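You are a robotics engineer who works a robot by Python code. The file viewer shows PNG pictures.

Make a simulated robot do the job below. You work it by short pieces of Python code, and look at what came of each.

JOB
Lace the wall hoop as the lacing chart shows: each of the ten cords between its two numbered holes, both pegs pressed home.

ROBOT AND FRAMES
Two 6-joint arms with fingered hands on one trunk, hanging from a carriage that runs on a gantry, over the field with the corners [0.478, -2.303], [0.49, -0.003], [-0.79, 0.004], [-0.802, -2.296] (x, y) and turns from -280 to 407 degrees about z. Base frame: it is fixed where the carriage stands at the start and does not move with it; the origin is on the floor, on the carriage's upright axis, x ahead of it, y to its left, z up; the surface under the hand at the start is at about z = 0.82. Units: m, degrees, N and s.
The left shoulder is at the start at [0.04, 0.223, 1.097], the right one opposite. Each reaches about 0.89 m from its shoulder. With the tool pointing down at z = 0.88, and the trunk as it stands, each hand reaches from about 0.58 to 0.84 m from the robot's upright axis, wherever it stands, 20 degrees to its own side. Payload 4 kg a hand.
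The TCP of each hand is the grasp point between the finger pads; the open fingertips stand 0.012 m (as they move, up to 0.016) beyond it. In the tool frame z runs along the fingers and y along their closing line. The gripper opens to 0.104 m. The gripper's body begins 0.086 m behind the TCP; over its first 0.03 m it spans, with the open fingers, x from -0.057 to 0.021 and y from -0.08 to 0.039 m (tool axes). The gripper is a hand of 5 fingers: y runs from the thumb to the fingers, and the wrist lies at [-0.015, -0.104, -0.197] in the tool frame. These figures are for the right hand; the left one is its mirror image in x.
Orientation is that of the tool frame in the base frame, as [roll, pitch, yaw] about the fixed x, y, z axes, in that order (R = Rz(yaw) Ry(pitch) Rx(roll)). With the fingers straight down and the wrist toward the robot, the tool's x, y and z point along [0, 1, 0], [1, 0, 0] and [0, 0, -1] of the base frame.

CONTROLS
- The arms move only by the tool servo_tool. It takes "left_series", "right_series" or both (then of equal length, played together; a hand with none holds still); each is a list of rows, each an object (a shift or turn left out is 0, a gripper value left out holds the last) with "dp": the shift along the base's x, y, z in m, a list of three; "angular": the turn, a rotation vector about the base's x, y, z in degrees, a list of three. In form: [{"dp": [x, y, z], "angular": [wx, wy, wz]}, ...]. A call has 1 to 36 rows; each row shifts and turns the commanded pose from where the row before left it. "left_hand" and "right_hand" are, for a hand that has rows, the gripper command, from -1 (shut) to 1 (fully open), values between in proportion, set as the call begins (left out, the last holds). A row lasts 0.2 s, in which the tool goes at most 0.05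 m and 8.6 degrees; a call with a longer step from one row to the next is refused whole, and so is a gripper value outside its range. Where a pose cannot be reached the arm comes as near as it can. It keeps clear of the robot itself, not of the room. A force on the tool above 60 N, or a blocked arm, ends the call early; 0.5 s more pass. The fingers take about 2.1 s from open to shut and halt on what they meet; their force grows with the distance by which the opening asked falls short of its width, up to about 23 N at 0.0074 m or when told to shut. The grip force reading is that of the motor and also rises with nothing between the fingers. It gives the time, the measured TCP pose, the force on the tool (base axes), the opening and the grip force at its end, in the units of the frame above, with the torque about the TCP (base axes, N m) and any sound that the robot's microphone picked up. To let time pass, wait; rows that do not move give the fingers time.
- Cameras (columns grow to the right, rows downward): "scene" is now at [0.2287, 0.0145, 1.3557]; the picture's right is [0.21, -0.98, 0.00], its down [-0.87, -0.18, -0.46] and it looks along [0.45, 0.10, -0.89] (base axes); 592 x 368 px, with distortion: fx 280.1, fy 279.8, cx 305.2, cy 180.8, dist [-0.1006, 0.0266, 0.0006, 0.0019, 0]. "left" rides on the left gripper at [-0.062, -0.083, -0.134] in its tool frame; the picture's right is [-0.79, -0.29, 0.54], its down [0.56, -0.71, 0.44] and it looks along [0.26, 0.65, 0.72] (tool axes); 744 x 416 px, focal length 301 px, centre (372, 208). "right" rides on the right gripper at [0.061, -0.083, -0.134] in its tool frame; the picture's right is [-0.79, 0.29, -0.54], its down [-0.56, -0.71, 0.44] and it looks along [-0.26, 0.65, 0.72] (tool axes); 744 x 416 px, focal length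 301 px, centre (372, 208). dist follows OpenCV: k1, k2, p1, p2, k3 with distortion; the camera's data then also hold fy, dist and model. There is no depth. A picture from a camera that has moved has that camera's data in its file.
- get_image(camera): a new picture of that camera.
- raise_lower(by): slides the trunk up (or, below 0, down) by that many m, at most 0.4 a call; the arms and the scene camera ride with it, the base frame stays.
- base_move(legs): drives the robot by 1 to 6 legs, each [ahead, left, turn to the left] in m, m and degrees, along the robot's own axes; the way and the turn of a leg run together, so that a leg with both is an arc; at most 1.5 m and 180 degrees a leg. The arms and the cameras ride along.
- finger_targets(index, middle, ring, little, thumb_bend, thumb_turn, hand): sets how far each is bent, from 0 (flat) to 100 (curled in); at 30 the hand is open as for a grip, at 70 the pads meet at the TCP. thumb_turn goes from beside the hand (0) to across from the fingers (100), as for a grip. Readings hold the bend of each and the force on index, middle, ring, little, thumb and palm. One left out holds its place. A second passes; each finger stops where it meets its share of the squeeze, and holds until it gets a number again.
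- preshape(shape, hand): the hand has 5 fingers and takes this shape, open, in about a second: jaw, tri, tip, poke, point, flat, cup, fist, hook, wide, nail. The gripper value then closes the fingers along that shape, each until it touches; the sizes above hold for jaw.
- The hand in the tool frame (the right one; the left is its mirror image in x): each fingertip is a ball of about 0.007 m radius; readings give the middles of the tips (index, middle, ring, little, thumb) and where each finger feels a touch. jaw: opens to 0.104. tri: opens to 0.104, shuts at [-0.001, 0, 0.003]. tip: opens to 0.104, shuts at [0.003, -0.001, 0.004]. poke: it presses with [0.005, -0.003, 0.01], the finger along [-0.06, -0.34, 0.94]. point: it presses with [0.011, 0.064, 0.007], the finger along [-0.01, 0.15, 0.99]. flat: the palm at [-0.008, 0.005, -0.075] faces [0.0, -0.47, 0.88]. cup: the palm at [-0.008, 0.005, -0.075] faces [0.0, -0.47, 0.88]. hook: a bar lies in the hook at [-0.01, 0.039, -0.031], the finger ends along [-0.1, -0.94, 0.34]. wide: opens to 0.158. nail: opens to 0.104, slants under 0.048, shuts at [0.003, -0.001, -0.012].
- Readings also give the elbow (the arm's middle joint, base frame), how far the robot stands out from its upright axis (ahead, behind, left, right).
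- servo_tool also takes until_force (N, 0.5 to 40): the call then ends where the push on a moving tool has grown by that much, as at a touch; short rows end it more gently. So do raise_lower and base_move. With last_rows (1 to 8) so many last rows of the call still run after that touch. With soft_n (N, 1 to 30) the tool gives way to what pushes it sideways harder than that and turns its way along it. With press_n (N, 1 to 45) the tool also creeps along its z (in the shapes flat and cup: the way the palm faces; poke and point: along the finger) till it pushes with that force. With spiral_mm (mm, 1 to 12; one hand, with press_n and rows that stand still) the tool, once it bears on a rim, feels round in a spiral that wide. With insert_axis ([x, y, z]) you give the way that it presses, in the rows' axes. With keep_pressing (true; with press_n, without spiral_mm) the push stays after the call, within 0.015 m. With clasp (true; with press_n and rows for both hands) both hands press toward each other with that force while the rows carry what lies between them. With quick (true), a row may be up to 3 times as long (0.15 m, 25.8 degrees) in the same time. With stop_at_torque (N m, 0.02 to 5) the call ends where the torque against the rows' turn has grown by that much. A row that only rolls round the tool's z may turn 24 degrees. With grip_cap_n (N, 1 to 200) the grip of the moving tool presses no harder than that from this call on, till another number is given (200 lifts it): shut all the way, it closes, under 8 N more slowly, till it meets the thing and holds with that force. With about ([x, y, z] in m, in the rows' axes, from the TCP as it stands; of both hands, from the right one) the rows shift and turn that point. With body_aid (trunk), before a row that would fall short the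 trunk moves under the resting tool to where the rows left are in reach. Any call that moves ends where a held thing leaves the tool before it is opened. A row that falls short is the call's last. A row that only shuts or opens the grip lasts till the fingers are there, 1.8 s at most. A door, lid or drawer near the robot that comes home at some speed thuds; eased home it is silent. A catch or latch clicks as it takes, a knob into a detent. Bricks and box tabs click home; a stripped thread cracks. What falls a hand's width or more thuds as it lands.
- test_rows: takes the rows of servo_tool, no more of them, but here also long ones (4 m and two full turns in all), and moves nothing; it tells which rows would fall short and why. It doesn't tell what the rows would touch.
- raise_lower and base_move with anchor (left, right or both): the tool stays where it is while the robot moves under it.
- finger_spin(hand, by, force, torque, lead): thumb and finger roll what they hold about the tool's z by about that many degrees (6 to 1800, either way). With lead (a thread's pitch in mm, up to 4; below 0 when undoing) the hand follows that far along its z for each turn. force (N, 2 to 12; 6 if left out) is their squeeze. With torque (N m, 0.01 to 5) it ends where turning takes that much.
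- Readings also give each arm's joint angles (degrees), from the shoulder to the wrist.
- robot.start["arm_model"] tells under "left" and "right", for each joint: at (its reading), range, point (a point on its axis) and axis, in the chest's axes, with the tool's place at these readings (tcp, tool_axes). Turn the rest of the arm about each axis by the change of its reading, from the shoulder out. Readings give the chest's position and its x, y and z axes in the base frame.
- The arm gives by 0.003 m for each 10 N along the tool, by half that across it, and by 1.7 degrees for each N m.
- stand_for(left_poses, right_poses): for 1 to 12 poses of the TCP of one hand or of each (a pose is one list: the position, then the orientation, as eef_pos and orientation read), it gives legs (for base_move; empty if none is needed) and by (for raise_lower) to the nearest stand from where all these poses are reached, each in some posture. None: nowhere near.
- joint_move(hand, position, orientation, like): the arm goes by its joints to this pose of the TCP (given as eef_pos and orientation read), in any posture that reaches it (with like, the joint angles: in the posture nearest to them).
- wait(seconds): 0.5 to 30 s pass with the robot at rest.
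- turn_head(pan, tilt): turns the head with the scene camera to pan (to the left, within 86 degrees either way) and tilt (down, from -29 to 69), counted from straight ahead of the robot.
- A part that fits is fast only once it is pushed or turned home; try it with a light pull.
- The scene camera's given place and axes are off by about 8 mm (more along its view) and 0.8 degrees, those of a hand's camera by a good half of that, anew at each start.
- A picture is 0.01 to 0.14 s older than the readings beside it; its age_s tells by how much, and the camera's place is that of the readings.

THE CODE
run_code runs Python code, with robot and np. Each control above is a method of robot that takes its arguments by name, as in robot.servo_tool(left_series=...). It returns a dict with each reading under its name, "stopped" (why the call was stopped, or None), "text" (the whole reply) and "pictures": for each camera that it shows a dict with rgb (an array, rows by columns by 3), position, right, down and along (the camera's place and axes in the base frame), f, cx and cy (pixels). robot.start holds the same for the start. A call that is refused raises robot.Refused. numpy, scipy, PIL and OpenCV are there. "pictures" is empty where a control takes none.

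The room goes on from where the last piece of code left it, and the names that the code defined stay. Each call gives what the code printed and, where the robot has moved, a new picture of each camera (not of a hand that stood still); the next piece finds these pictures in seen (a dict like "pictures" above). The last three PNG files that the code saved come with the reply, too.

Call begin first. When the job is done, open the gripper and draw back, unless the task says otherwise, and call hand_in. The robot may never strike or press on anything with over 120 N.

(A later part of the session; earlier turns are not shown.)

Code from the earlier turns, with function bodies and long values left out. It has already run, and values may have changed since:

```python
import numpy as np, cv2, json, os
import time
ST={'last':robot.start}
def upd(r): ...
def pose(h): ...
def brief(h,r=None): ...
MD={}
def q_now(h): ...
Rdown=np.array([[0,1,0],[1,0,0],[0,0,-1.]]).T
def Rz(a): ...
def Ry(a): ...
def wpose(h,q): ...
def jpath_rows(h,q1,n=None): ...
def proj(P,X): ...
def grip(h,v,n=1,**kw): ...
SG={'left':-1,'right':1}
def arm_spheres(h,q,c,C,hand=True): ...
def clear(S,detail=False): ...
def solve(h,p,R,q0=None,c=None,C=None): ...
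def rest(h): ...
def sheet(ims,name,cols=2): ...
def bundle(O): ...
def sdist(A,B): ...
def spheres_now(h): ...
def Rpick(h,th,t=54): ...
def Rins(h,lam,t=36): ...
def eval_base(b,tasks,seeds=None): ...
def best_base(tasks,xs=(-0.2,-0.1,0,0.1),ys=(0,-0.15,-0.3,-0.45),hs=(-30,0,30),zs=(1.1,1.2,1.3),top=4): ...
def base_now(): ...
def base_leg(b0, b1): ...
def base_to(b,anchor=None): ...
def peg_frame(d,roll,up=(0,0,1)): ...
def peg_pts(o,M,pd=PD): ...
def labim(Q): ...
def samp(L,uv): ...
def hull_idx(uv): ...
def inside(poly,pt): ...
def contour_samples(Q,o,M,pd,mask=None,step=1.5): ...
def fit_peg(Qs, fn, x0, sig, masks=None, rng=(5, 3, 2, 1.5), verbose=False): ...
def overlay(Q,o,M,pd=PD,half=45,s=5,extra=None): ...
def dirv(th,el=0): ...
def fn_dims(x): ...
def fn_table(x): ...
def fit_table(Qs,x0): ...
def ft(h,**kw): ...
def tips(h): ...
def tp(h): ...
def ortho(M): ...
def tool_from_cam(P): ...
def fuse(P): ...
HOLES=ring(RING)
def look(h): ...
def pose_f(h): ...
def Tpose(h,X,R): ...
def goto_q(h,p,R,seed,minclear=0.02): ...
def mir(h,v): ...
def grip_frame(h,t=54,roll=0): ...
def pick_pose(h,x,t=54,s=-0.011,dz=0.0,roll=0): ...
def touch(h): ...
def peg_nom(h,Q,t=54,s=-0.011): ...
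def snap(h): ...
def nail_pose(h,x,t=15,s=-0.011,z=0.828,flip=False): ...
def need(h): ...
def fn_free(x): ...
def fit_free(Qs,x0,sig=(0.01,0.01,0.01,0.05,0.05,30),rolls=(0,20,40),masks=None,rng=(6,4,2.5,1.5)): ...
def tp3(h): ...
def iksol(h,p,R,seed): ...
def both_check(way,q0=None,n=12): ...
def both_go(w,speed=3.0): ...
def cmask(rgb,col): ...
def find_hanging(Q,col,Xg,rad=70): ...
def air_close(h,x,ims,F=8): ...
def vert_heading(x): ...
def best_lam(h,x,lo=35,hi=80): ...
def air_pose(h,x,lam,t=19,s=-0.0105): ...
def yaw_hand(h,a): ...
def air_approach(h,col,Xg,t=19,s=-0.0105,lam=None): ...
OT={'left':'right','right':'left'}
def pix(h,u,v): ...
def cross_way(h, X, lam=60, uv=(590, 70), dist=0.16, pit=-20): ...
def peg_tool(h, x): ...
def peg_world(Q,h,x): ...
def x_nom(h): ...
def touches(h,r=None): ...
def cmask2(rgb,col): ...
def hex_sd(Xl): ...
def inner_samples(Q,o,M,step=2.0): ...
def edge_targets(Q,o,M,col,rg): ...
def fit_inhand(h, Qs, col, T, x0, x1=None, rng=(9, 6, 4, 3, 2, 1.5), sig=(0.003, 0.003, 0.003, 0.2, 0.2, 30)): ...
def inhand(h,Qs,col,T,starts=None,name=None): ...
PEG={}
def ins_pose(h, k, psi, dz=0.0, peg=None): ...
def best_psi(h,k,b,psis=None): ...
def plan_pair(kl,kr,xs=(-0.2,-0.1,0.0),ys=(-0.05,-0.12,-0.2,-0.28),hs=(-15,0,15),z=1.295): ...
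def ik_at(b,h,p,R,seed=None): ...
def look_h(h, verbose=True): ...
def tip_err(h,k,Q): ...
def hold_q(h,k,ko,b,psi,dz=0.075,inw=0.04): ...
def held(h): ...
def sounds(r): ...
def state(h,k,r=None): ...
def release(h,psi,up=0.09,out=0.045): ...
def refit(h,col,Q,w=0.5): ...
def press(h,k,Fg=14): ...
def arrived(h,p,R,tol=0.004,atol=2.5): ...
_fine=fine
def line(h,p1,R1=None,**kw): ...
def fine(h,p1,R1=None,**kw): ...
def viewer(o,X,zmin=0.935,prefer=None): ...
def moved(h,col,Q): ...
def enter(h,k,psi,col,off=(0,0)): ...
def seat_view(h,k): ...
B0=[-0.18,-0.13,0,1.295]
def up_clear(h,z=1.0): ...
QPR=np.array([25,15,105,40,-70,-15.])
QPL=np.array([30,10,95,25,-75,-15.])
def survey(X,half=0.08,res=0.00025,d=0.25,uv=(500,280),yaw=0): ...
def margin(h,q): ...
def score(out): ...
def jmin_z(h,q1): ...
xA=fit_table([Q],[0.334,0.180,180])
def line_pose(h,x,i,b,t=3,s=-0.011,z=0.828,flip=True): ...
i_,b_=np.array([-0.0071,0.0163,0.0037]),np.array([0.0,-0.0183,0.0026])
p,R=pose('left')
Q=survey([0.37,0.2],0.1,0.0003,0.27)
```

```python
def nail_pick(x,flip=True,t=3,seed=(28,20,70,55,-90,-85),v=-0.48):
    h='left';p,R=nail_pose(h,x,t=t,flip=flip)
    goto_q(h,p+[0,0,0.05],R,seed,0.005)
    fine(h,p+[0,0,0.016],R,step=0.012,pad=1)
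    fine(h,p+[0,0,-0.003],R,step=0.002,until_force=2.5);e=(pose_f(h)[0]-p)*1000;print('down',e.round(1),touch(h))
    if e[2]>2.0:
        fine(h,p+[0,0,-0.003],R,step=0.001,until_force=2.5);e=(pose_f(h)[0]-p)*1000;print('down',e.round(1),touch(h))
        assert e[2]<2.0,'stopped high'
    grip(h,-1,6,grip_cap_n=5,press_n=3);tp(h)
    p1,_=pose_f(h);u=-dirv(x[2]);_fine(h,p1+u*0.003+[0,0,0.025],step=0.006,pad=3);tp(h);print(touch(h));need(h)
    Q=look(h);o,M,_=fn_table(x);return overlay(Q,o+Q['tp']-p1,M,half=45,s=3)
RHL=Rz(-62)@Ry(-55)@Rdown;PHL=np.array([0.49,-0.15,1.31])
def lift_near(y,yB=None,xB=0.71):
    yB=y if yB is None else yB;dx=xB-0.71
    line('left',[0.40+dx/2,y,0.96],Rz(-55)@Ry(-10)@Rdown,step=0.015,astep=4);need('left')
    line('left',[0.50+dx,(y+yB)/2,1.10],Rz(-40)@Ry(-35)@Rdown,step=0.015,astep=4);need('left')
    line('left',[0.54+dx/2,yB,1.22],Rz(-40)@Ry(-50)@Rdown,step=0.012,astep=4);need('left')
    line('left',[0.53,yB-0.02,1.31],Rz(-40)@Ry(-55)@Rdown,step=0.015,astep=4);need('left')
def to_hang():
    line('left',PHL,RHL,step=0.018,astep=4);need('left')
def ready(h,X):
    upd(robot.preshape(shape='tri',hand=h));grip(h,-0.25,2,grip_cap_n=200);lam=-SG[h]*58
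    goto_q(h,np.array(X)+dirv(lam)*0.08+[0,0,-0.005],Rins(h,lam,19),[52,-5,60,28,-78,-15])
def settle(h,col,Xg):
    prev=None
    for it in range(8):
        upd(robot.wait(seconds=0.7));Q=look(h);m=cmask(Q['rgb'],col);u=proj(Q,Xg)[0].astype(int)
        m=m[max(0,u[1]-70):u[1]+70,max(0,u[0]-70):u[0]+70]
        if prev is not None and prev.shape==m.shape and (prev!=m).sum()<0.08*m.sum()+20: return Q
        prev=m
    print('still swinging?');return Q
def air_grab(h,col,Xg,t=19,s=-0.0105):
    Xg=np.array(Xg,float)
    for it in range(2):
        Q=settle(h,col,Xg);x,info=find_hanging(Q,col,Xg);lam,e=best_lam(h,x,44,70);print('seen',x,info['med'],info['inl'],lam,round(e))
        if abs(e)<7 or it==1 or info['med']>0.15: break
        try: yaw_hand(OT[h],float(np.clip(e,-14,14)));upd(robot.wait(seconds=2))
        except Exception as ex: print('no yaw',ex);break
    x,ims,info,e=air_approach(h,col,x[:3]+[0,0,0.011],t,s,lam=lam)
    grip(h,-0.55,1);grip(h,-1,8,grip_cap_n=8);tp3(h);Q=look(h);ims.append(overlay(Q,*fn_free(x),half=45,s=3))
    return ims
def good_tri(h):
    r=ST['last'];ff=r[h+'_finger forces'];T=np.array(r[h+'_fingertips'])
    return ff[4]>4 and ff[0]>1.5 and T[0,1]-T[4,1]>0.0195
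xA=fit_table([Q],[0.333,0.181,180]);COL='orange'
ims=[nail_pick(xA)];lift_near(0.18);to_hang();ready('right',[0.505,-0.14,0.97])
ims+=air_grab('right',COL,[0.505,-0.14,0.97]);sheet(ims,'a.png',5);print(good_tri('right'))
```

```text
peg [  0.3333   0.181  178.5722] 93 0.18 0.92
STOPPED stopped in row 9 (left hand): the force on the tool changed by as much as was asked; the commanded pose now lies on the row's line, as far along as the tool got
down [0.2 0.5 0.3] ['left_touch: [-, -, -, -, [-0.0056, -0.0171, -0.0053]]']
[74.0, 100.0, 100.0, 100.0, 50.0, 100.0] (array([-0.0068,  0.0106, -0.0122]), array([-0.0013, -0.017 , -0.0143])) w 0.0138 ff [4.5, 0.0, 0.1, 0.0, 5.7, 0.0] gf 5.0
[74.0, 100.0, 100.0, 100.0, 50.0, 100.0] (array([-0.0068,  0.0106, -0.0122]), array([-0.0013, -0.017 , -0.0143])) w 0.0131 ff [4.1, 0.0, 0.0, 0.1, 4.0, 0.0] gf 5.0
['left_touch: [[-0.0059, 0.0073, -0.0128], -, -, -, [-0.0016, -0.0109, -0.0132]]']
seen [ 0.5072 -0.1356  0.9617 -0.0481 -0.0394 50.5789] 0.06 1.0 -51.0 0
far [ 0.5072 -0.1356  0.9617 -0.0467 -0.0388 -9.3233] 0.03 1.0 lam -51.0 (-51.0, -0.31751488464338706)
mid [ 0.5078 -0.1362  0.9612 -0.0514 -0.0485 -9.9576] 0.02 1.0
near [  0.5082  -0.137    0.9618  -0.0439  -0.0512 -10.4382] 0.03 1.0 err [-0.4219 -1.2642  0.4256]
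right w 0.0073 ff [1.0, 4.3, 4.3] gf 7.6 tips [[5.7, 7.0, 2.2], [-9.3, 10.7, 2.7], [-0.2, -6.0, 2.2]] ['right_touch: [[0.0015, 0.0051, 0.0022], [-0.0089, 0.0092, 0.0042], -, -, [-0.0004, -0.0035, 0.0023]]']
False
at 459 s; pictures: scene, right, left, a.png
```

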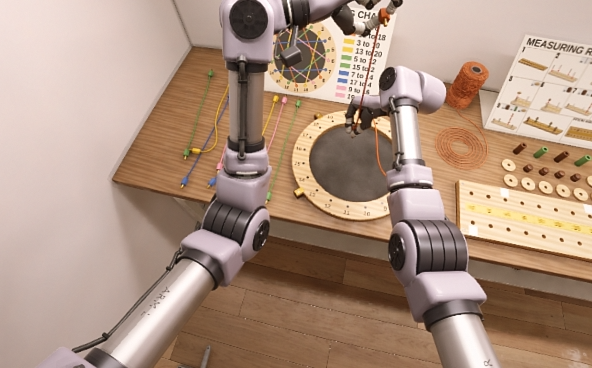

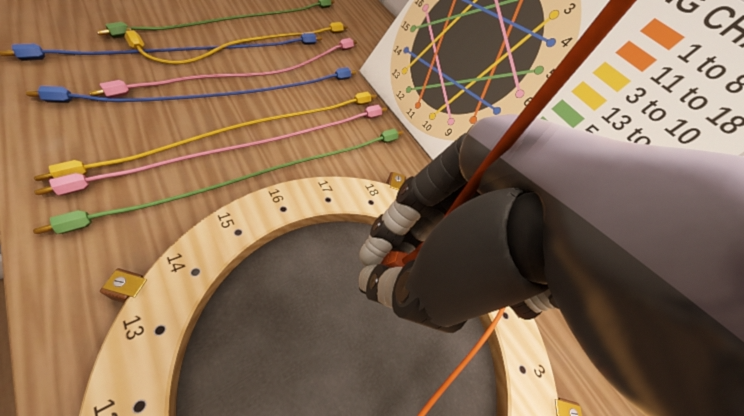

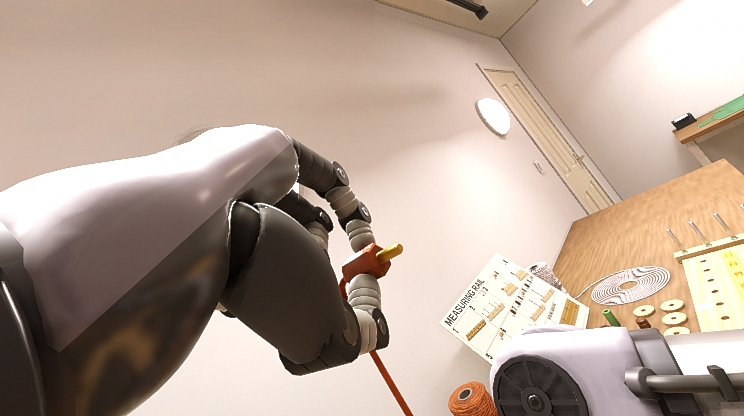

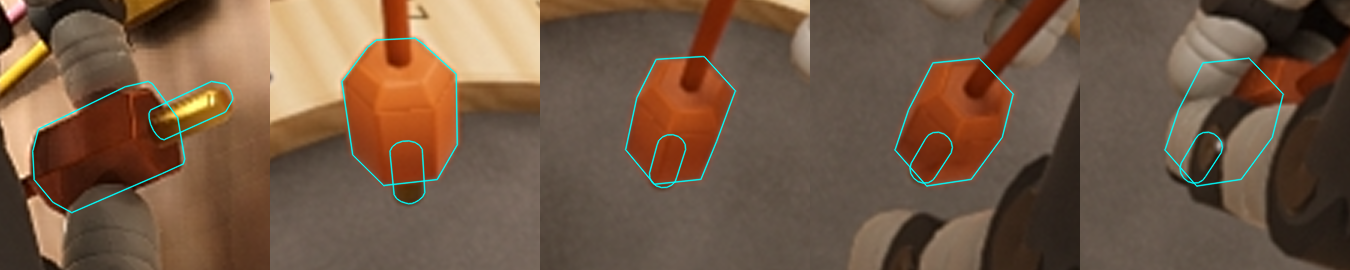

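```python
GM={h:mir(h,[-0.0033,-0.0005,0.0035]) for h in SG}
def best_lam(h,x,lo=35,hi=80):
    L=np.arange(lo,hi+1)*-SG[h];e=(L+SG[h]*104+30-vert_heading(x)+30)%60-30
    k=np.argmin(np.abs(e)+0.02*np.abs(np.abs(L)-55));return float(L[k]),float(e[k])
def x_nom(h): return np.r_[mir(h,[-0.0025,0,0.0045]),-SG[h]*np.tan(np.radians(13)),0,0]
def back_off(h):
    grip(h,-0.25,2,grip_cap_n=200);p,R=pose(h);u=-R[:,0]*SG[h];u[2]=0;u/=np.linalg.norm(u)
    line(h,p+u*0.055,step=0.012);upd(robot.wait(seconds=1.5))
back_off('right');need('left')
ims=air_grab('right',COL,[0.507,-0.136,0.973],t=16,s=-0.0105);sheet(ims,'a.png',4);print(good_tri('right'));tp('left')
```

```text
Traceback (most recent call last):
  File "code79", line 10, in <module>
    back_off('right');need('left')
    ~~~~~~~~^^^^^^^^^
  File "code79", line 9, in back_off
    line(h,p+u*0.055,step=0.012);upd(robot.wait(seconds=1.5))
    ~~~~^^^^^^^^^^^^^^^^^^^^^^^^
  File "code71", line 7, in line
    R1=pose(h)[1] if R1 is None else R1;r=_line(h,p1,R1,**kw)
                                          ~~~~~^^^^^^^^^^^^^^
  File "code16", line 56, in line
    if ck['err']>1e-3 or ck['margin']<minmargin or ck['clear']<minclear or ck['jump']>30: raise Exception('bad path %s'%ck)
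                                                                                          ^^^^^^^^^^^^^^^^^^^^^^^^^^^^^^^^^
Exception: bad path {'q': array([ 62.4532,  -9.8804,  39.3153,  24.3567, -79.9251, -22.1829]), 'margin': np.float64(-7.8), 'clear': np.float64(0.17), 'jump': np.float64(45.1), 'err': np.float64(0.0146)}
at 464 s; pictures: scene, right
```

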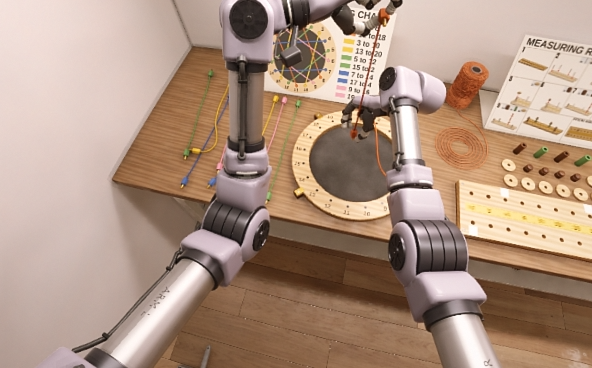

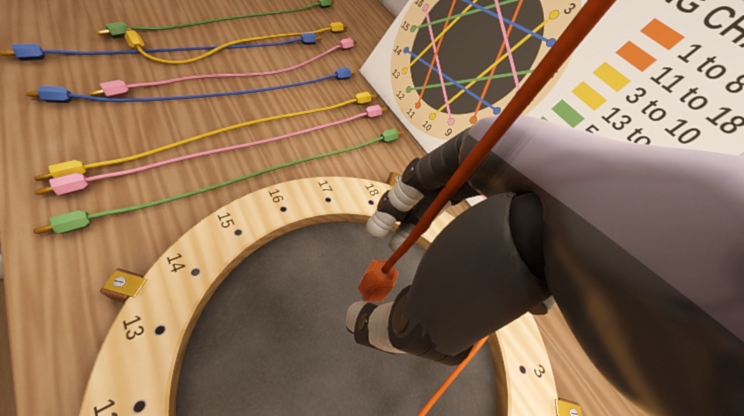

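```python
b=base_now()
for X in([0.487,-0.166],[0.47,-0.17],[0.475,-0.185]):
    print(X,'holder',[round(eval_base(b,[('left',np.array([X[0]-0.017,X[1]-0.014,1.31]),Rz(a)@RHL)])[0][2]) for a in(-14,0,14)])
    for lam in(-44,-55,-70,-80):
        o=eval_base(b,[('right',np.array(X+[0.972])+dirv(lam)*d,Rins('right',lam,16)) for d in(0,0.04)]);print('  ',lam,[(np.round(a[0]).astype(int).tolist(),round(a[2]),round(a[1],3)) for a in o])
```

```text
[0.487, -0.166] holder [11, 3, -8]
   -44 [([53, -12, 55, 26, -86, -29], 7, np.float64(0.0)), ([62, -8, 40, 30, -81, -33], 12, np.float64(0.0))]
   -55 [([48, -14, 63, 19, -84, -18], 4, np.float64(0.0)), ([53, -10, 56, 23, -82, -21], 9, np.float64(0.0))]
   -70 [([43, -18, 71, 7, -80, -5], 0, np.float64(0.0)), ([45, -13, 69, 12, -81, -7], 5, np.float64(0.0))]
   -80 [([41, -20, 73, -2, -78, 4], -3, np.float64(0.0)), ([41, -15, 74, 3, -79, 2], 2, np.float64(0.0))]
[0.47, -0.17] holder [10, 1, -11]
   -44 [([49, -13, 63, 25, -90, -28], 6, np.float64(0.0)), ([56, -9, 51, 29, -86, -31], 11, np.float64(0.0))]
   -55 [([45, -15, 70, 18, -87, -18], 3, np.float64(0.0)), ([49, -10, 63, 23, -85, -20], 8, np.float64(0.0))]
   -70 [([40, -18, 76, 6, -83, -6], -1, np.float64(0.0)), ([42, -13, 74, 12, -83, -7], 4, np.float64(0.0))]
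   -80 [([38, -21, 78, -2, -80, 3], -5, np.float64(0.0)), ([38, -16, 79, 3, -82, 2], 1, np.float64(0.0))]
[0.475, -0.185] holder [8, -1, -12]
   -44 [([50, -11, 62, 27, -90, -28], 8, np.float64(0.0)), ([57, -7, 49, 30, -85, -32], 13, np.float64(0.0))]
   -55 [([46, -13, 69, 20, -87, -19], 5, np.float64(0.0)), ([50, -8, 62, 24, -85, -21], 10, np.float64(0.0))]
   -70 [([41, -16, 76, 8, -83, -6], 1, np.float64(0.0)), ([43, -11, 74, 14, -83, -7], 6, np.float64(0.0))]
   -80 [([38, -19, 78, 0, -81, 2], -2, np.float64(0.0)), ([39, -14, 79, 5, -82, 2], 3, np.float64(0.0))]
at 464 s; pictures: none, as the robot has not moved
```

```python
def back_off(h):
    grip(h,-0.25,2,grip_cap_n=200);p,R=pose(h)
    line(h,p+[0.012,-SG[h]*0.055,0],step=0.012);upd(robot.wait(seconds=1.5))
def yaw_ok(h,a):
    p,R=pose(h);g=p+R@GM[h];R1=Rz(a)@R;q,e=solve(h,g-R1@GM[h],R1)
    return e<1e-3 and margin(h,q)>2.2 and q[2]>25
def lam_ok(h,x,lam,t,s):
    p,R=air_pose(h,x,lam,t,s)
    for d in(0,0.03):
        q,e=solve(h,p+dirv(lam)*d,R)
        if e>1e-3 or margin(h,q)<1.6 or q[2]<28: return False
    return True
def air_grab(h,col,Xg,t=16,s=-0.0105):
    Xg=np.array(Xg,float)
    for it in range(3):
        Q=settle(h,col,Xg);x,info=find_hanging(Q,col,Xg);Xg=x[:3]+[0,0,0.011]
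        LL=[l for l in np.arange(36,84,3)*-SG[h] if lam_ok(h,x,l,t,s)];assert LL,'no lam'
        err=lambda l,a:(l+SG[h]*104+30-vert_heading(x)-a+30)%60-30
        lam=float(min(LL,key=lambda l:abs(err(l,0))));e=err(lam,0);print('seen',x,info['med'],info['inl'],LL[0],LL[-1],lam,round(e))
        if abs(e)<6 or it==2 or info['med']>0.15: break
        AA=[a for a in range(-36,37,4) if yaw_ok(OT[h],a)]
        a=min(AA,key=lambda a:min(abs(err(l,a))+0.15*abs(l-np.mean(LL)) for l in LL)+0.05*abs(a));print('yaw',a,AA[0],AA[-1])
        if a==0: break
        yaw_hand(OT[h],a);need(OT[h]);upd(robot.wait(seconds=2))
    x,ims,info,e=air_approach(h,col,Xg,t,s,lam=lam)
    grip(h,-0.55,1);grip(h,-1,8,grip_cap_n=8);tp3(h);Q=look(h);ims.append(overlay(Q,*fn_free(x),half=45,s=3))
    return ims
p,R=pose('right');line('right',p+[0.0,-0.10,0],step=0.015)
RHL=Rz(-72)@Ry(-55)@Rdown;PHL=np.array([0.475,-0.18,1.31]);to_hang();upd(robot.wait(seconds=2))
ims=air_grab('right',COL,[0.492,-0.17,0.973]);sheet(ims,'a.png',4);print(good_tri('right'));tp('left')
```

```text
seen [ 0.4976 -0.171   0.96   -0.0426 -0.0355 -3.1944] 0.03 1.0 -48 -69 -48.0 -7
yaw -16 -24 12
seen [ 0.4947 -0.1781  0.962  -0.0242  0.0413 22.8971] 0.03 1.0 -45 -75 -66.0 1
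far [ 0.4948 -0.178   0.9617 -0.0275  0.0363 23.0017] 0.02 1.0 lam -66.0 (-67.0, -0.0011657889055243231)
mid [ 0.4926 -0.1759  0.9599 -0.0395  0.0127 20.1624] 0.07 1.0
near [ 0.4918 -0.1757  0.9577 -0.0562  0.0052 21.4739] 0.01 1.0 err [-0.9192  1.0806 -2.1928]
near [ 0.4914 -0.1754  0.9578 -0.0618  0.0053 21.0112] 0.02 1.0 err [ 0.6546 -0.2546  0.5178]
right w 0.0066 ff [4.2, 1.0, 4.9] gf 5.2 tips [[6.2, 12.4, 4.3], [-9.6, 6.4, 3.0], [-0.5, -12.7, 3.0]] ['right_touch: [[0.0048, 0.0067, 0.0035], [-0.0049, 0.0024, 0.0048], -, -, [0.0004, -0.0084, 0.0026]]']
True
[74.0, 100.0, 100.0, 100.0, 50.0, 100.0] (array([-0.0072,  0.0103, -0.0105]), array([ 0.0007, -0.015 , -0.0132])) w 0.0102 ff [4.0, 0.0, 0.0, 0.0, 4.0, 0.1] gf 5.4
at 489 s; pictures: scene, right, left, a.png
```

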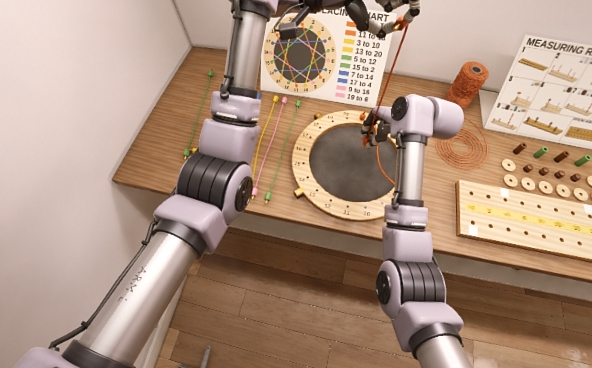

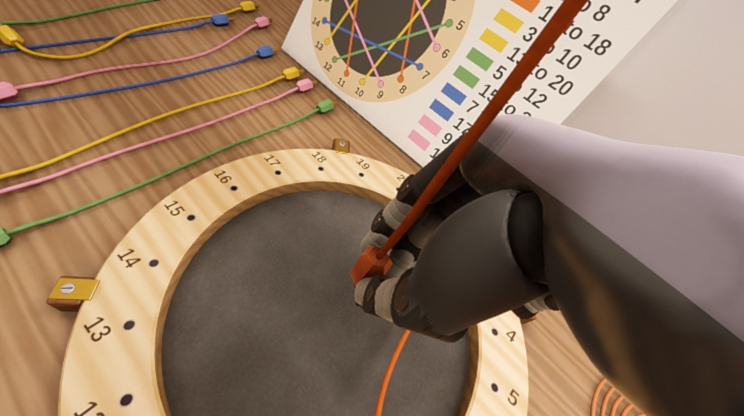

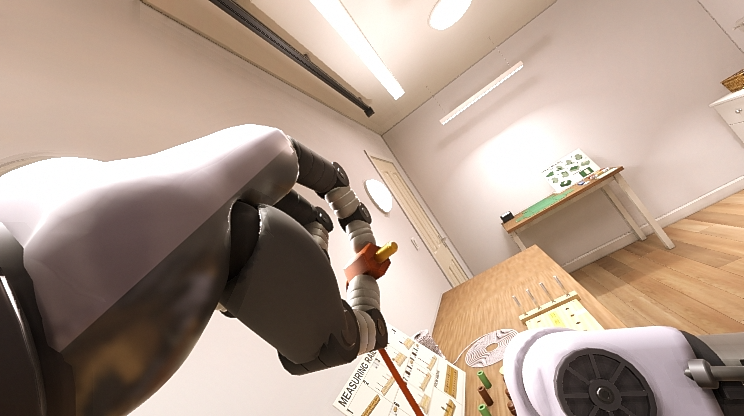

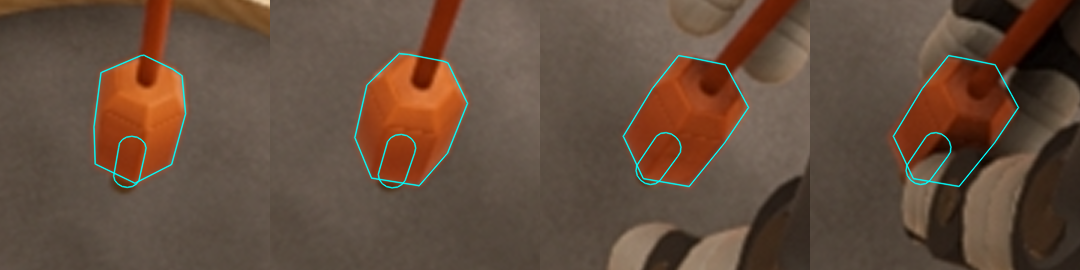

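```python
grip('right',-1,4,grip_cap_n=10);tp3('right')
b=base_now()
for P_ in([0.50,-0.075,1.31],[0.49,-0.09,1.31]):
    print(P_,[(th,np.round(o[0]).astype(int).tolist(),round(o[2])) for th in(25,35,45,55,65) for o in eval_base(b,[('right',np.array(P_),Rpick('right',th,50))],seeds=[[80,-8,62,65,-105,-105]]) if o[1]<1e-3])
for yaw in(60,72,85):
  for roll in(30,50):
    R=Rz(yaw)@Ry(-50)@Rdown@Ry(-roll);print(yaw,roll,(R.T@[0,0,-1]).round(2),[(np.round(o[0]).astype(int).tolist(),round(o[2]),round(o[1],3)) for o in eval_base(b,[('right',np.array([0.48,-0.08,1.31]),R)],seeds=[[70,-8,75,65,-85,-70]])])
```

```text
right w 0.0082 ff [4.8, 1.6, 5.8] gf 7.3 tips [[6.2, 12.4, 4.3], [-9.6, 6.4, 3.0], [-1.1, -13.7, 3.1]] ['right_touch: [[0.0047, 0.0065, 0.0038], [-0.0063, 0.0024, 0.0047], -, -, [0.0009, -0.008, 0.0028]]']
[0.5, -0.075, 1.31] [(25, [74, -20, 72, 38, -100, -92], 3), (35, [78, -16, 64, 49, -102, -99], 7), (45, [84, -13, 51, 58, -104, -108], 10)]
[0.49, -0.09, 1.31] [(25, [72, -19, 77, 39, -103, -91], 3), (35, [76, -15, 70, 50, -105, -97], 8), (45, [81, -12, 58, 59, -107, -105], 8), (55, [90, -10, 38, 64, -108, -119], 7)]
60 30 [ 0.32 -0.77  0.56] [([47, -37, 102, 8, -68, -46], -19, np.float64(0.0))]
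60 50 [ 0.49 -0.77  0.41] [([39, -51, 102, -10, -48, -62], -34, np.float64(0.0))]
72 30 [ 0.32 -0.77  0.56] [([50, -27, 101, 27, -73, -46], -8, np.float64(0.0))]
72 50 [ 0.49 -0.77  0.41] [([42, -41, 105, 8, -60, -63], -24, np.float64(0.0))]
85 30 [ 0.32 -0.77  0.56] [([54, -17, 95, 48, -76, -48], 2, np.float64(0.0))]
85 50 [ 0.49 -0.77  0.41] [([45, -30, 104, 28, -67, -61], -12, np.float64(0.0))]
at 490 s; pictures: scene
```

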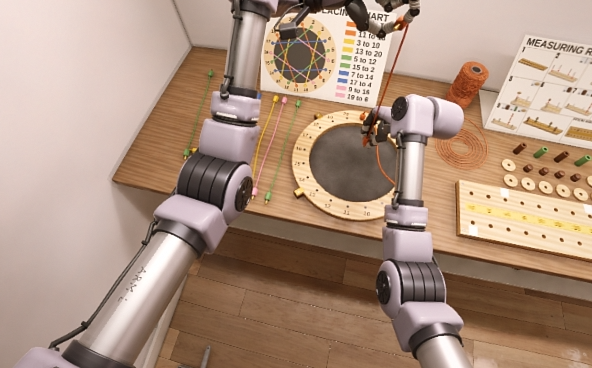

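```python
def swap():
    W=[{'left':iksol('left',[0.49,-0.03,1.17],Rz(-55)@Ry(-45)@Rdown,[39,4,99,57,-71,-32]),'right':iksol('right',[0.51,-0.22,1.13],Rz(50)@Ry(-40)@Rdown,[41,0,92,51,-72,-36])},
       {'left':iksol('left',[0.46,-0.03,1.06],Rz(-55)@Ry(-20)@Rdown,[41,-5,90,38,-90,-37]),'right':iksol('right',[0.495,-0.08,1.31],Rpick('right',40,50),[80,-14,60,55,-104,-102])}]
    p,R=pose('left');line('left',p+[0,0.02,-0.05])
    ck=both_check(W);assert min(c[0] for c in ck)>0.04 and max(c[2] for c in ck)<0.315,ck
    for w in W: both_go(w);need('left');need('right')
    line('left',[0.45,-0.075,1.015],step=0.015);need('right')
    grip('left',-0.3,2,grip_cap_n=200)
    p,R=pose('left');line('left',p+[-0.01,0.07,0.01],step=0.02);need('right');tp3('right')
swap();ready('left',[0.48,-0.095,0.975]);need('right')
ims=air_grab('left',COL,[0.48,-0.095,0.975]);sheet(ims,'a.png',4);print(good_tri('left'));tp3('right')
```

```text
right w 0.0083 ff [4.8, 1.8, 5.8] gf 6.9 tips [[6.2, 12.4, 4.3], [-10.9, 4.6, 1.9], [-1.1, -13.7, 3.1]] ['right_touch: [[0.0052, 0.0066, 0.0025], [-0.0066, 0.0022, 0.0049], -, -, [0.0006, -0.0087, 0.0033]]']
seen [ 0.4675 -0.1001  0.9657 -0.0197 -0.0513  7.5902] 0.05 1.0 36 63 36.0 0
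far [ 0.4675 -0.1     0.9659 -0.0204 -0.0513  7.3114] 0.04 1.0 lam 36.0 (42.0, 5.320382394650835)
mid [ 0.4675 -0.1024  0.9648 -0.0147 -0.0538  6.0092] 0.03 1.0
near [ 0.4678 -0.1022  0.9652 -0.007  -0.0697  6.5422] 0.03 1.0 err [ 0.3804 -0.1066  0.5063]
left w 0.0038 ff [4.3, 1.1, 4.2] gf 6.9 tips [[-5.7, 9.8, 4.3], [9.9, 1.6, 1.7], [1.6, -9.2, 2.1]] ['left_touch: [[-0.0053, 0.0084, 0.0038], [0.004, 0.0029, 0.0015], -, -, [-0.0001, -0.0059, 0.0013]]']
False
right w 0.0066 ff [4.8, 1.8, 5.8] gf 7.5 tips [[6.2, 12.4, 4.3], [-10.2, 6.6, 3.7], [-1.1, -13.0, 3.4]] ['right_touch: [[0.0049, 0.0072, 0.0038], [-0.0051, 0.0018, 0.0061], -, -, [0.0011, -0.0063, 0.0032]]']
at 519 s; pictures: scene, right, left, a.png
```

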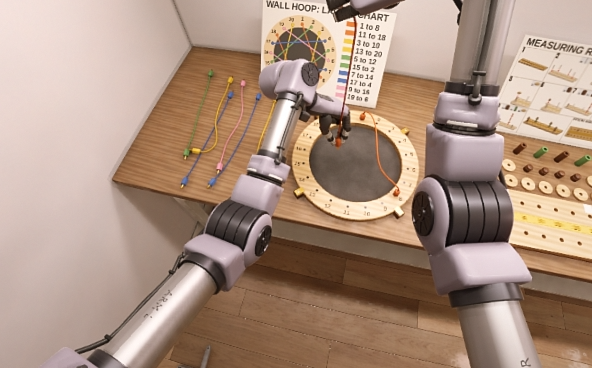

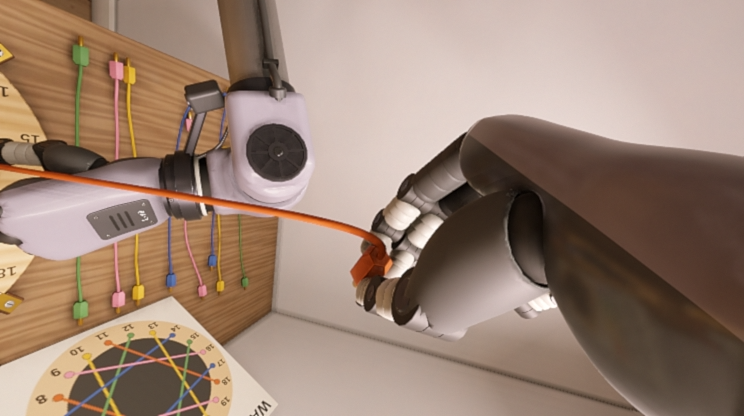

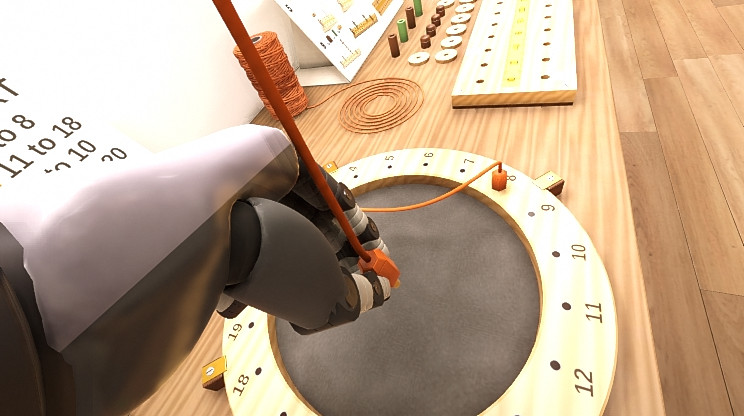

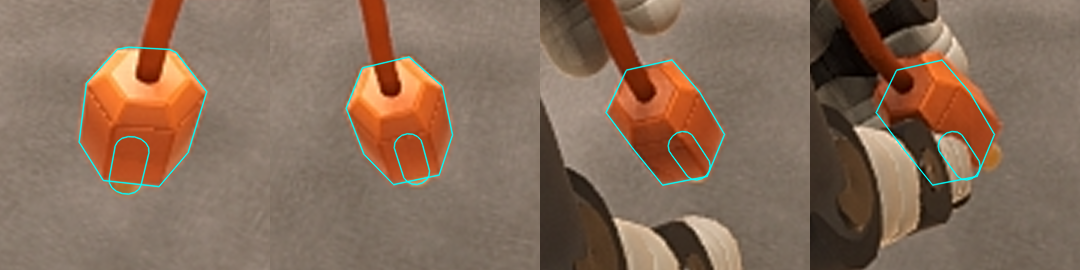

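```python
upd(robot.wait(seconds=1.5));tp3('left');Q=look('left')
x,i1=inhand('left',[Q],COL,touches('left'),starts=[x_nom('left')+np.r_[a,0,0,t_,0,47] for a in(0,-0.002) for t_ in(0,-0.2)]);sheet(i1,'a.png',1)
```

```text
left w 0.001 ff [6.0, 0.0, 6.5] gf 8.0 tips [[-5.3, 8.9, 4.5], [9.5, 0.7, 1.9], [0.5, -8.8, 2.7]] ['left_touch: [[-0.0058, 0.0085, 0.004], -, -, -, [0.0004, -0.0059, 0.0037]]']
left mid [-4.8  1.3  2.8] tilt [ 7.4 -4.5] roll 47 off [] score [54.1] tip [-1.6 -0.7 27.5] next [54, 53, 53, 53] touch [-0.4  0.5]
at 523 s; pictures: scene, a.png
```

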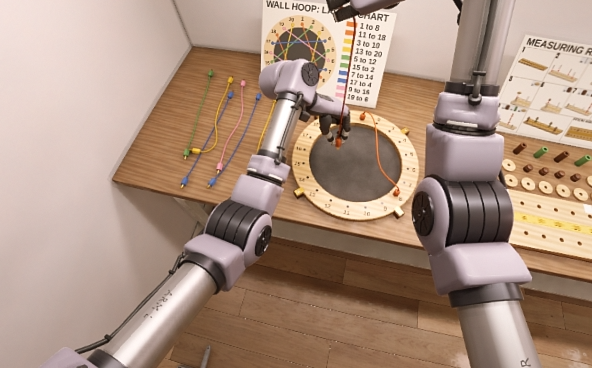

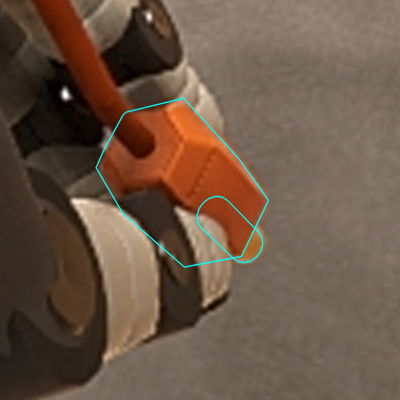

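```python
upd(robot.wait(seconds=3));tp3('left')
grip('left',-1,5,grip_cap_n=4);tp3('left');ims=[overlay(look('left'),*peg_world(look('left'),'left',x),half=50,s=4)]
grip('left',-1,8,grip_cap_n=7);tp3('left');ims+=[overlay(look('left'),*peg_world(look('left'),'left',x),half=50,s=4)];sheet(ims,'a.png',2)
```

```text
left w 0.0003 ff [6.4, 0.7, 6.4] gf 8.2 tips [[-5.3, 8.9, 4.5], [9.7, -0.1, 1.4], [0.0, -10.1, 3.4]] ['left_touch: [[-0.0065, 0.0074, 0.0034], [0.0042, 0.0004, 0.0024], -, -, [-0.0013, -0.0072, 0.0028]]']
left w 0.0 ff [3.9, 0.6, 3.5] gf 4.1 tips [[-6.3, 9.0, 5.3], [9.8, 0.7, 2.9], [0.0, -10.1, 3.4]] ['left_touch: [[-0.0055, 0.008, 0.0053], [0.0041, 0.0017, 0.0025], -, -, [-0.0005, -0.0068, 0.0031]]']
left w 0.0 ff [5.8, 0.0, 6.3] gf 7.6 tips [[-6.3, 9.0, 5.3], [9.9, -0.1, 2.7], [0.0, -10.1, 3.4]] ['left_touch: [[-0.0055, 0.008, 0.0051], -, -, -, [0.0, -0.0074, 0.0026]]']
at 529 s; pictures: scene, a.png
```

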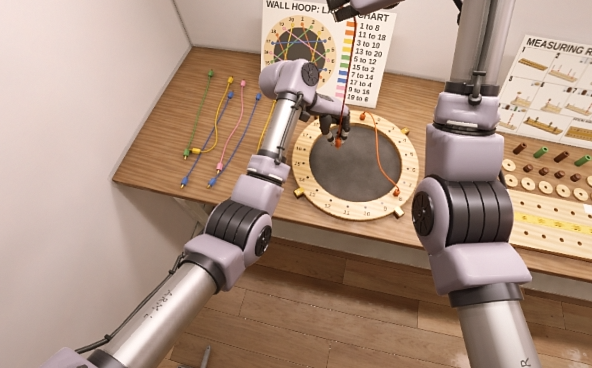

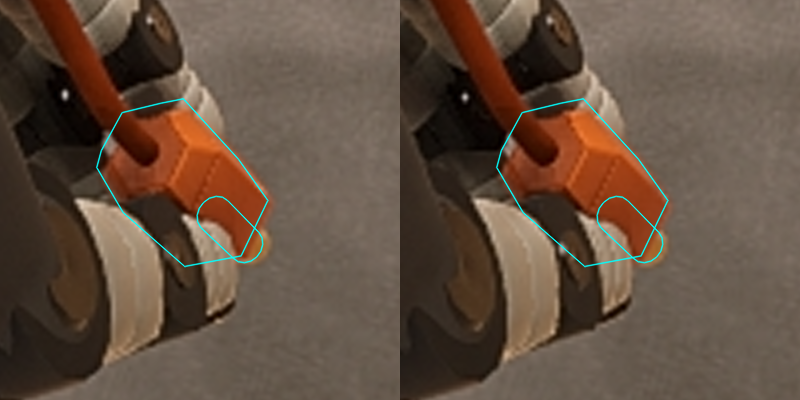

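```python
GM={h:mir(h,[-0.002,-0.0005,0.0035]) for h in SG}
back_off('left');need('right')
ims=air_grab('left',COL,[0.468,-0.10,0.976]);sheet(ims,'a.png',4);print(good_tri('left'));upd(robot.wait(seconds=1.5));tp3('left');tp3('right')
```

```text
seen [ 0.4677 -0.1031  0.9657 -0.0237 -0.0529  5.3503] 0.03 1.0 36 60 39.0 0
far [ 0.4678 -0.1032  0.9656 -0.0215 -0.0495  5.4695] 0.03 1.0 lam 39.0 (42.0, 3.4754032474563274)
mid [ 0.4672 -0.103   0.9663 -0.0197 -0.0568  5.0496] 0.03 1.0
near [ 0.4679 -0.1039  0.9663 -0.0083 -0.0724  5.7825] 0.03 1.0 err [-0.3222 -0.5518  0.6973]
left w 0.0059 ff [4.5, 0.8, 5.0] gf 5.8 tips [[-7.1, 12.4, 5.0], [9.8, 5.4, 3.4], [0.4, -12.4, 2.6]] ['left_touch: [[-0.006, 0.0076, 0.0038], [0.0049, 0.0017, 0.0036], -, -, [-0.0006, -0.0071, 0.0032]]']
True
left w 0.0056 ff [4.6, 0.7, 5.0] gf 6.2 tips [[-7.1, 12.4, 5.0], [9.8, 5.4, 3.4], [0.1, -13.0, 3.2]] ['left_touch: [[-0.0063, 0.008, 0.0046], [0.0047, 0.0022, 0.004], -, -, [-0.0008, -0.0066, 0.0042]]']
right w 0.0069 ff [5.2, 1.1, 6.0] gf 6.8 tips [[6.2, 12.4, 4.3], [-10.0, 5.5, 3.2], [0.6, -12.6, 2.9]] ['right_touch: [[0.0066, 0.0078, 0.0041], [-0.0055, 0.0028, 0.005], -, -, [0.0017, -0.0084, 0.0036]]']
at 543 s; pictures: scene, left, a.png
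```

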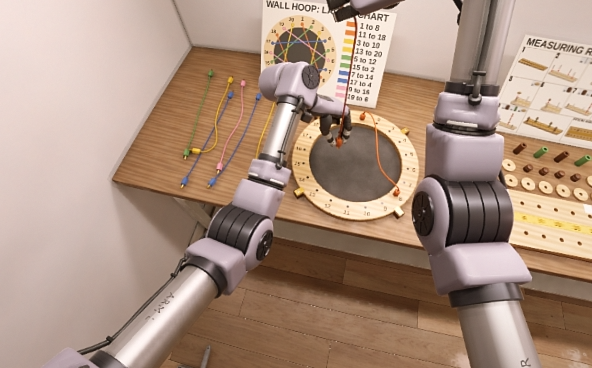

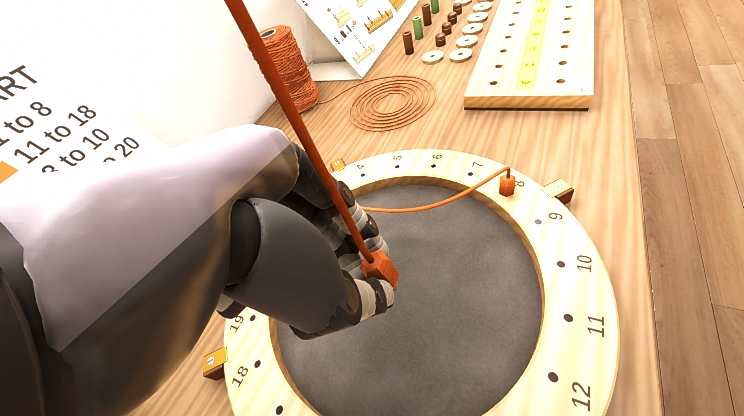

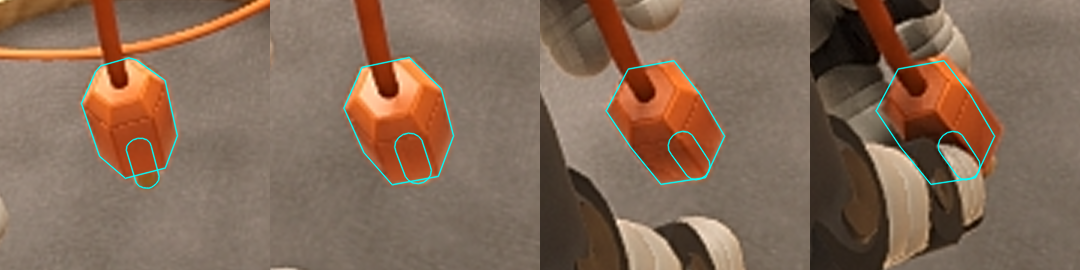

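```python
def cross(col):
    W=[{'left':iksol('left',[0.48,-0.04,1.04],Rins('left',55,16),[47,-11,78,21,-96,-9]),'right':iksol('right',[0.50,-0.20,1.15],Rz(50)@Ry(-40)@Rdown,[45,0,90,50,-72,-36])}]
    ck=both_check(W);assert ck[0][0]>0.04 and ck[0][2]<0.345,ck
    p,R=pose('right');line('right',p+[0,-0.02,-0.04],step=0.02)
    both_go(W[0]);ims=[];VV={}
    for h,X in(('right',[0.48,-0.23,1.06]),('left',[0.48,-0.03,1.06])):
        w,po,d=cross_way(h,X,uv=(600,60),dist=0.19,pit=-15);ck=both_check([w]);assert ck[0][0]>0.035,ck
        both_go(w);rest(h);need('left');need('right');VV[h]=([look(h),look(OT[h])],touches(h))
    for h in('left','right'):
        x0=x_nom(h);rl=47 if h=='left' else 13
        PEG[h],i1=inhand(h,VV[h][0],col,VV[h][1],starts=[x0+np.r_[a,0,0.001,t_,0,rl] for a in(0,0.002*SG[h]) for t_ in(0,0.15,-0.15)]);ims+=i1
    return ims
def hold_opts(h,k,kfirst):
    out=[]
    u=HOLES[k-1]-HOLES[kfirst-1];a0=np.degrees(np.arctan2(u[1],u[0]))
    for da in(0,15,-15,30,-30):
        X=HOLES[kfirst-1]+dirv(a0+da)*0.235;X[2]=0.955
        if X[0]>0.68: continue
        for ps in(30,50,70):
            for pit in(-10,-28):
                R=Rz(SG[h]*ps)@Ry(pit)@Rdown;out.append((abs(da)*0.15,X-R@GM[h],R))
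    return out
def plan_ins(h,k,holder=None,bfrom=None,psis=None):
    bfrom=base_now() if bfrom is None else bfrom;L=[];X=HOLES[k-1]
    psis=np.array([0,15,30,45,60])*SG[h] if psis is None else psis
    for dx in(0.52,0.58,0.64,0.70):
        for dy in(0.05,0.12,0.19,0.26,0.33):
            b=(min(X[0]-dx,0.08),min(X[1]+SG[h]*dy,-0.005),0,1.295)
            for ps in psis:
                s=score(eval_base(b,[(h,)+ins_pose(h,k,ps,d) for d in(-0.012,0.07)]))
                if s>5: L.append((min(s,14)-12*np.hypot(b[0]-bfrom[0],b[1]-bfrom[1])-0.02*abs(abs(ps)-30),s,b,int(ps)))
    L.sort(key=lambda a:-a[0])
    if holder is None: return L[0][2],L[0][3],round(L[0][1])
    o=OT[h];best=None;opts=hold_opts(o,holder,k)
    for sc,s,b,ps in L[:25]:
        c,C=np.array([b[0],b[1],b[3]]),np.eye(3);Sh=arm_spheres(h,ik_at(b,h,*ins_pose(h,k,ps,0.03)),c,C)
        for pen,p,R in opts:
            e=eval_base(b,[(o,p,R)]);s2=score(e)
            if s2<4: continue
            tot=sc+min(s2,8)-pen
            if best is None or tot>best[0]:
                S=arm_spheres(o,e[0][0],c,C)
                if sdist(S,Sh)>0.05 and clear(S)>0.03: best=(tot,b,ps,e[0][0],round(s),round(s2),p)
    return best[1:]
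ims=cross(COL);sheet(ims,'a.png',4)
t0=time.time();pl=plan_ins('left',18,holder=11);print(pl,plan_ins('right',11,bfrom=pl[0]),time.time()-t0)
```

```text
left mid [-4.3  0.9  3.6] tilt [ 9.8 -2.2] roll 43 off [-0.8 -0.1 -0.3] score [57.  91.5] tip [-0.  -0.1 28.2] next [147, 147, 146, 146] touch [-0.3  1.1  0.8]
right mid [ 3.9 -0.5  2.3] tilt [-10.8  -2. ] roll 15 off [0.4 0.3 0.7] score [ 50.4 129.9] tip [-0.8 -1.3 26.8] next [179, 178, 178, 177] touch [ 0.1 -0.1 -0.2]
((np.float64(-0.033078332679541744), np.float64(-0.15386507305647062), 0, 1.295), -60, array([ 15.8301,   0.2471, 109.6562,  58.6165, -89.5357, -49.8748]), 15, 13, array([ 0.4791, -0.2319,  0.9583])) ((np.float64(-0.22807814330556164), -0.005, 0, 1.295), 45, 15) 6.8610429763793945
at 555 s; pictures: scene, right, left, a.png
```

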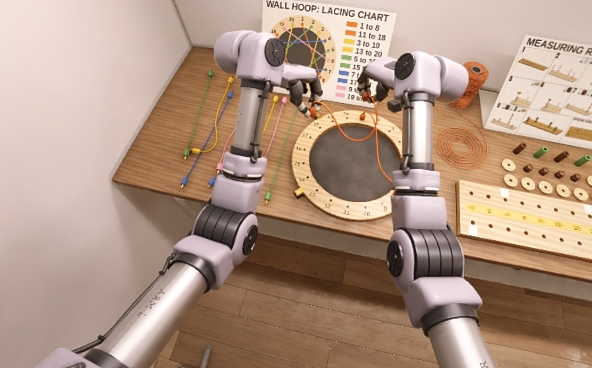

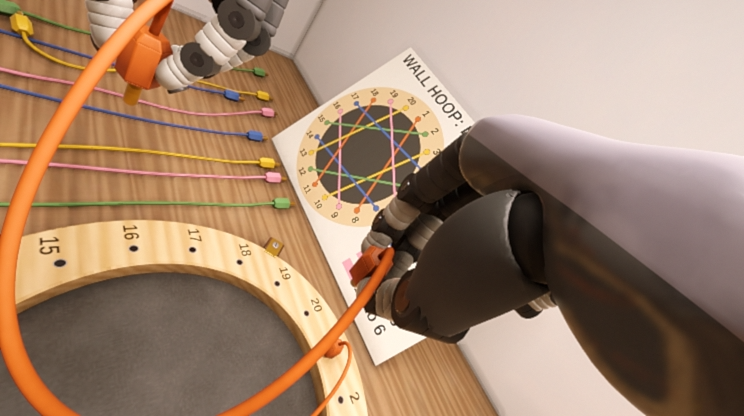

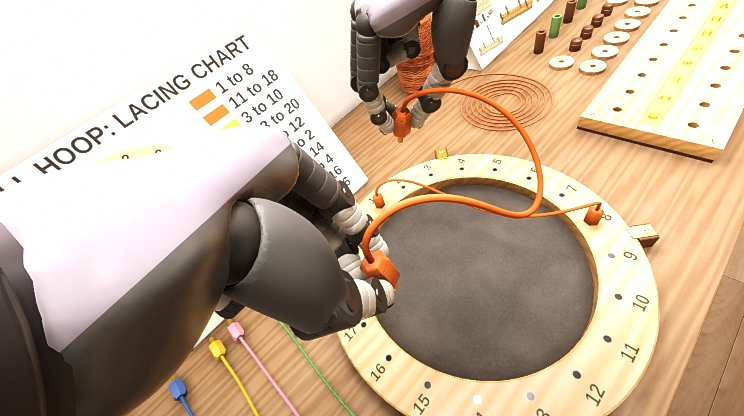

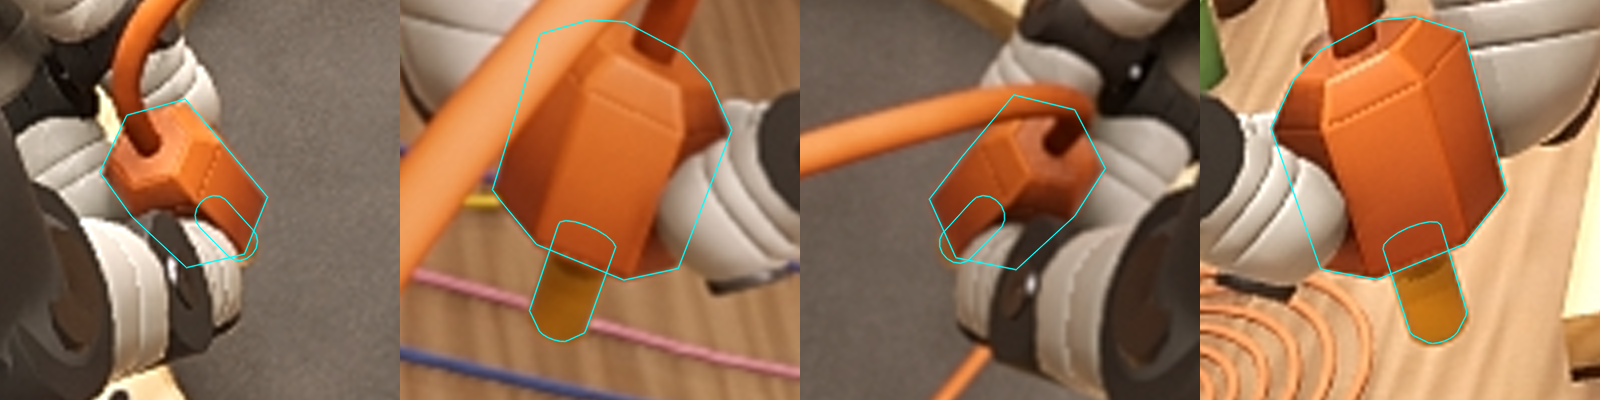

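```python
def first_insert(h,k,pl,col):
    b,ps,qh=pl[:3];o=OT[h]
    w={h:ik_at(b,h,*ins_pose(h,k,ps,0.075)),o:qh};ck=both_check([w]);assert ck[0][0]>0.03 and ck[0][2]<0.3,ck
    both_go(w);need('left');need('right');base_to(b)
    ims=enter(h,k,ps,col);press(h,k);release(h,ps,out=0.025);need(o)
    return ims+[seat_view(h,k)]
ims=first_insert('left',18,pl,COL);sheet(ims,'a.png',2)
```

```text
base [-0.0317 -0.1527 -0.0229  1.2949]
pnp 6 [0.3 0.6 0.1] rms 0.08
own-view tip change [ 0.6 -0.7 -0. ] [61.6]
tip [-0.9 -0.   2.6] F [0.7, 0.6, -0.1] mean None ff [6.1, 0.8, 6.5] 
tip [0.5 0.  2.8] F [0.6, 0.0, -0.1] mean None ff [6.1, 0.7, 6.6] 
tip [ 0.7 -0.1 -2.9] F [-1.1, -0.2, 0.3] mean [-0.3, 0.13, 0.34] ff [5.4, 0.8, 6.0] []
tip [ 1.  -0.1 -7.8] F [0.6, -0.5, 1.6] mean [-0.16, 0.36, 1.84] ff [6.5, 0.5, 6.9] []
F [-1.84, 0.64, 4.12] None | F [-1.55, 0.57, 7.69] None | F [-1.79, 1.42, 8.86] None | F [-1.97, 1.07, 10.35] None | F [-2.06, 1.43, 11.32] None | F [-2.44, 1.18, 12.14] None | F [-1.11, 1.05, 8.44] snap | 
tip [  1.1   0.6 -16.6] F [-1.5, 0.4, 6.8] mean [-1.11, 1.05, 8.44] ff [12.9, 0.7, 15.6] ['heard: snap']
pull [1.68, 0.23, -2.59] None
released [0.0, -0.4, 0.1] [] []
at 583 s; pictures: scene, right, left, a.png
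```

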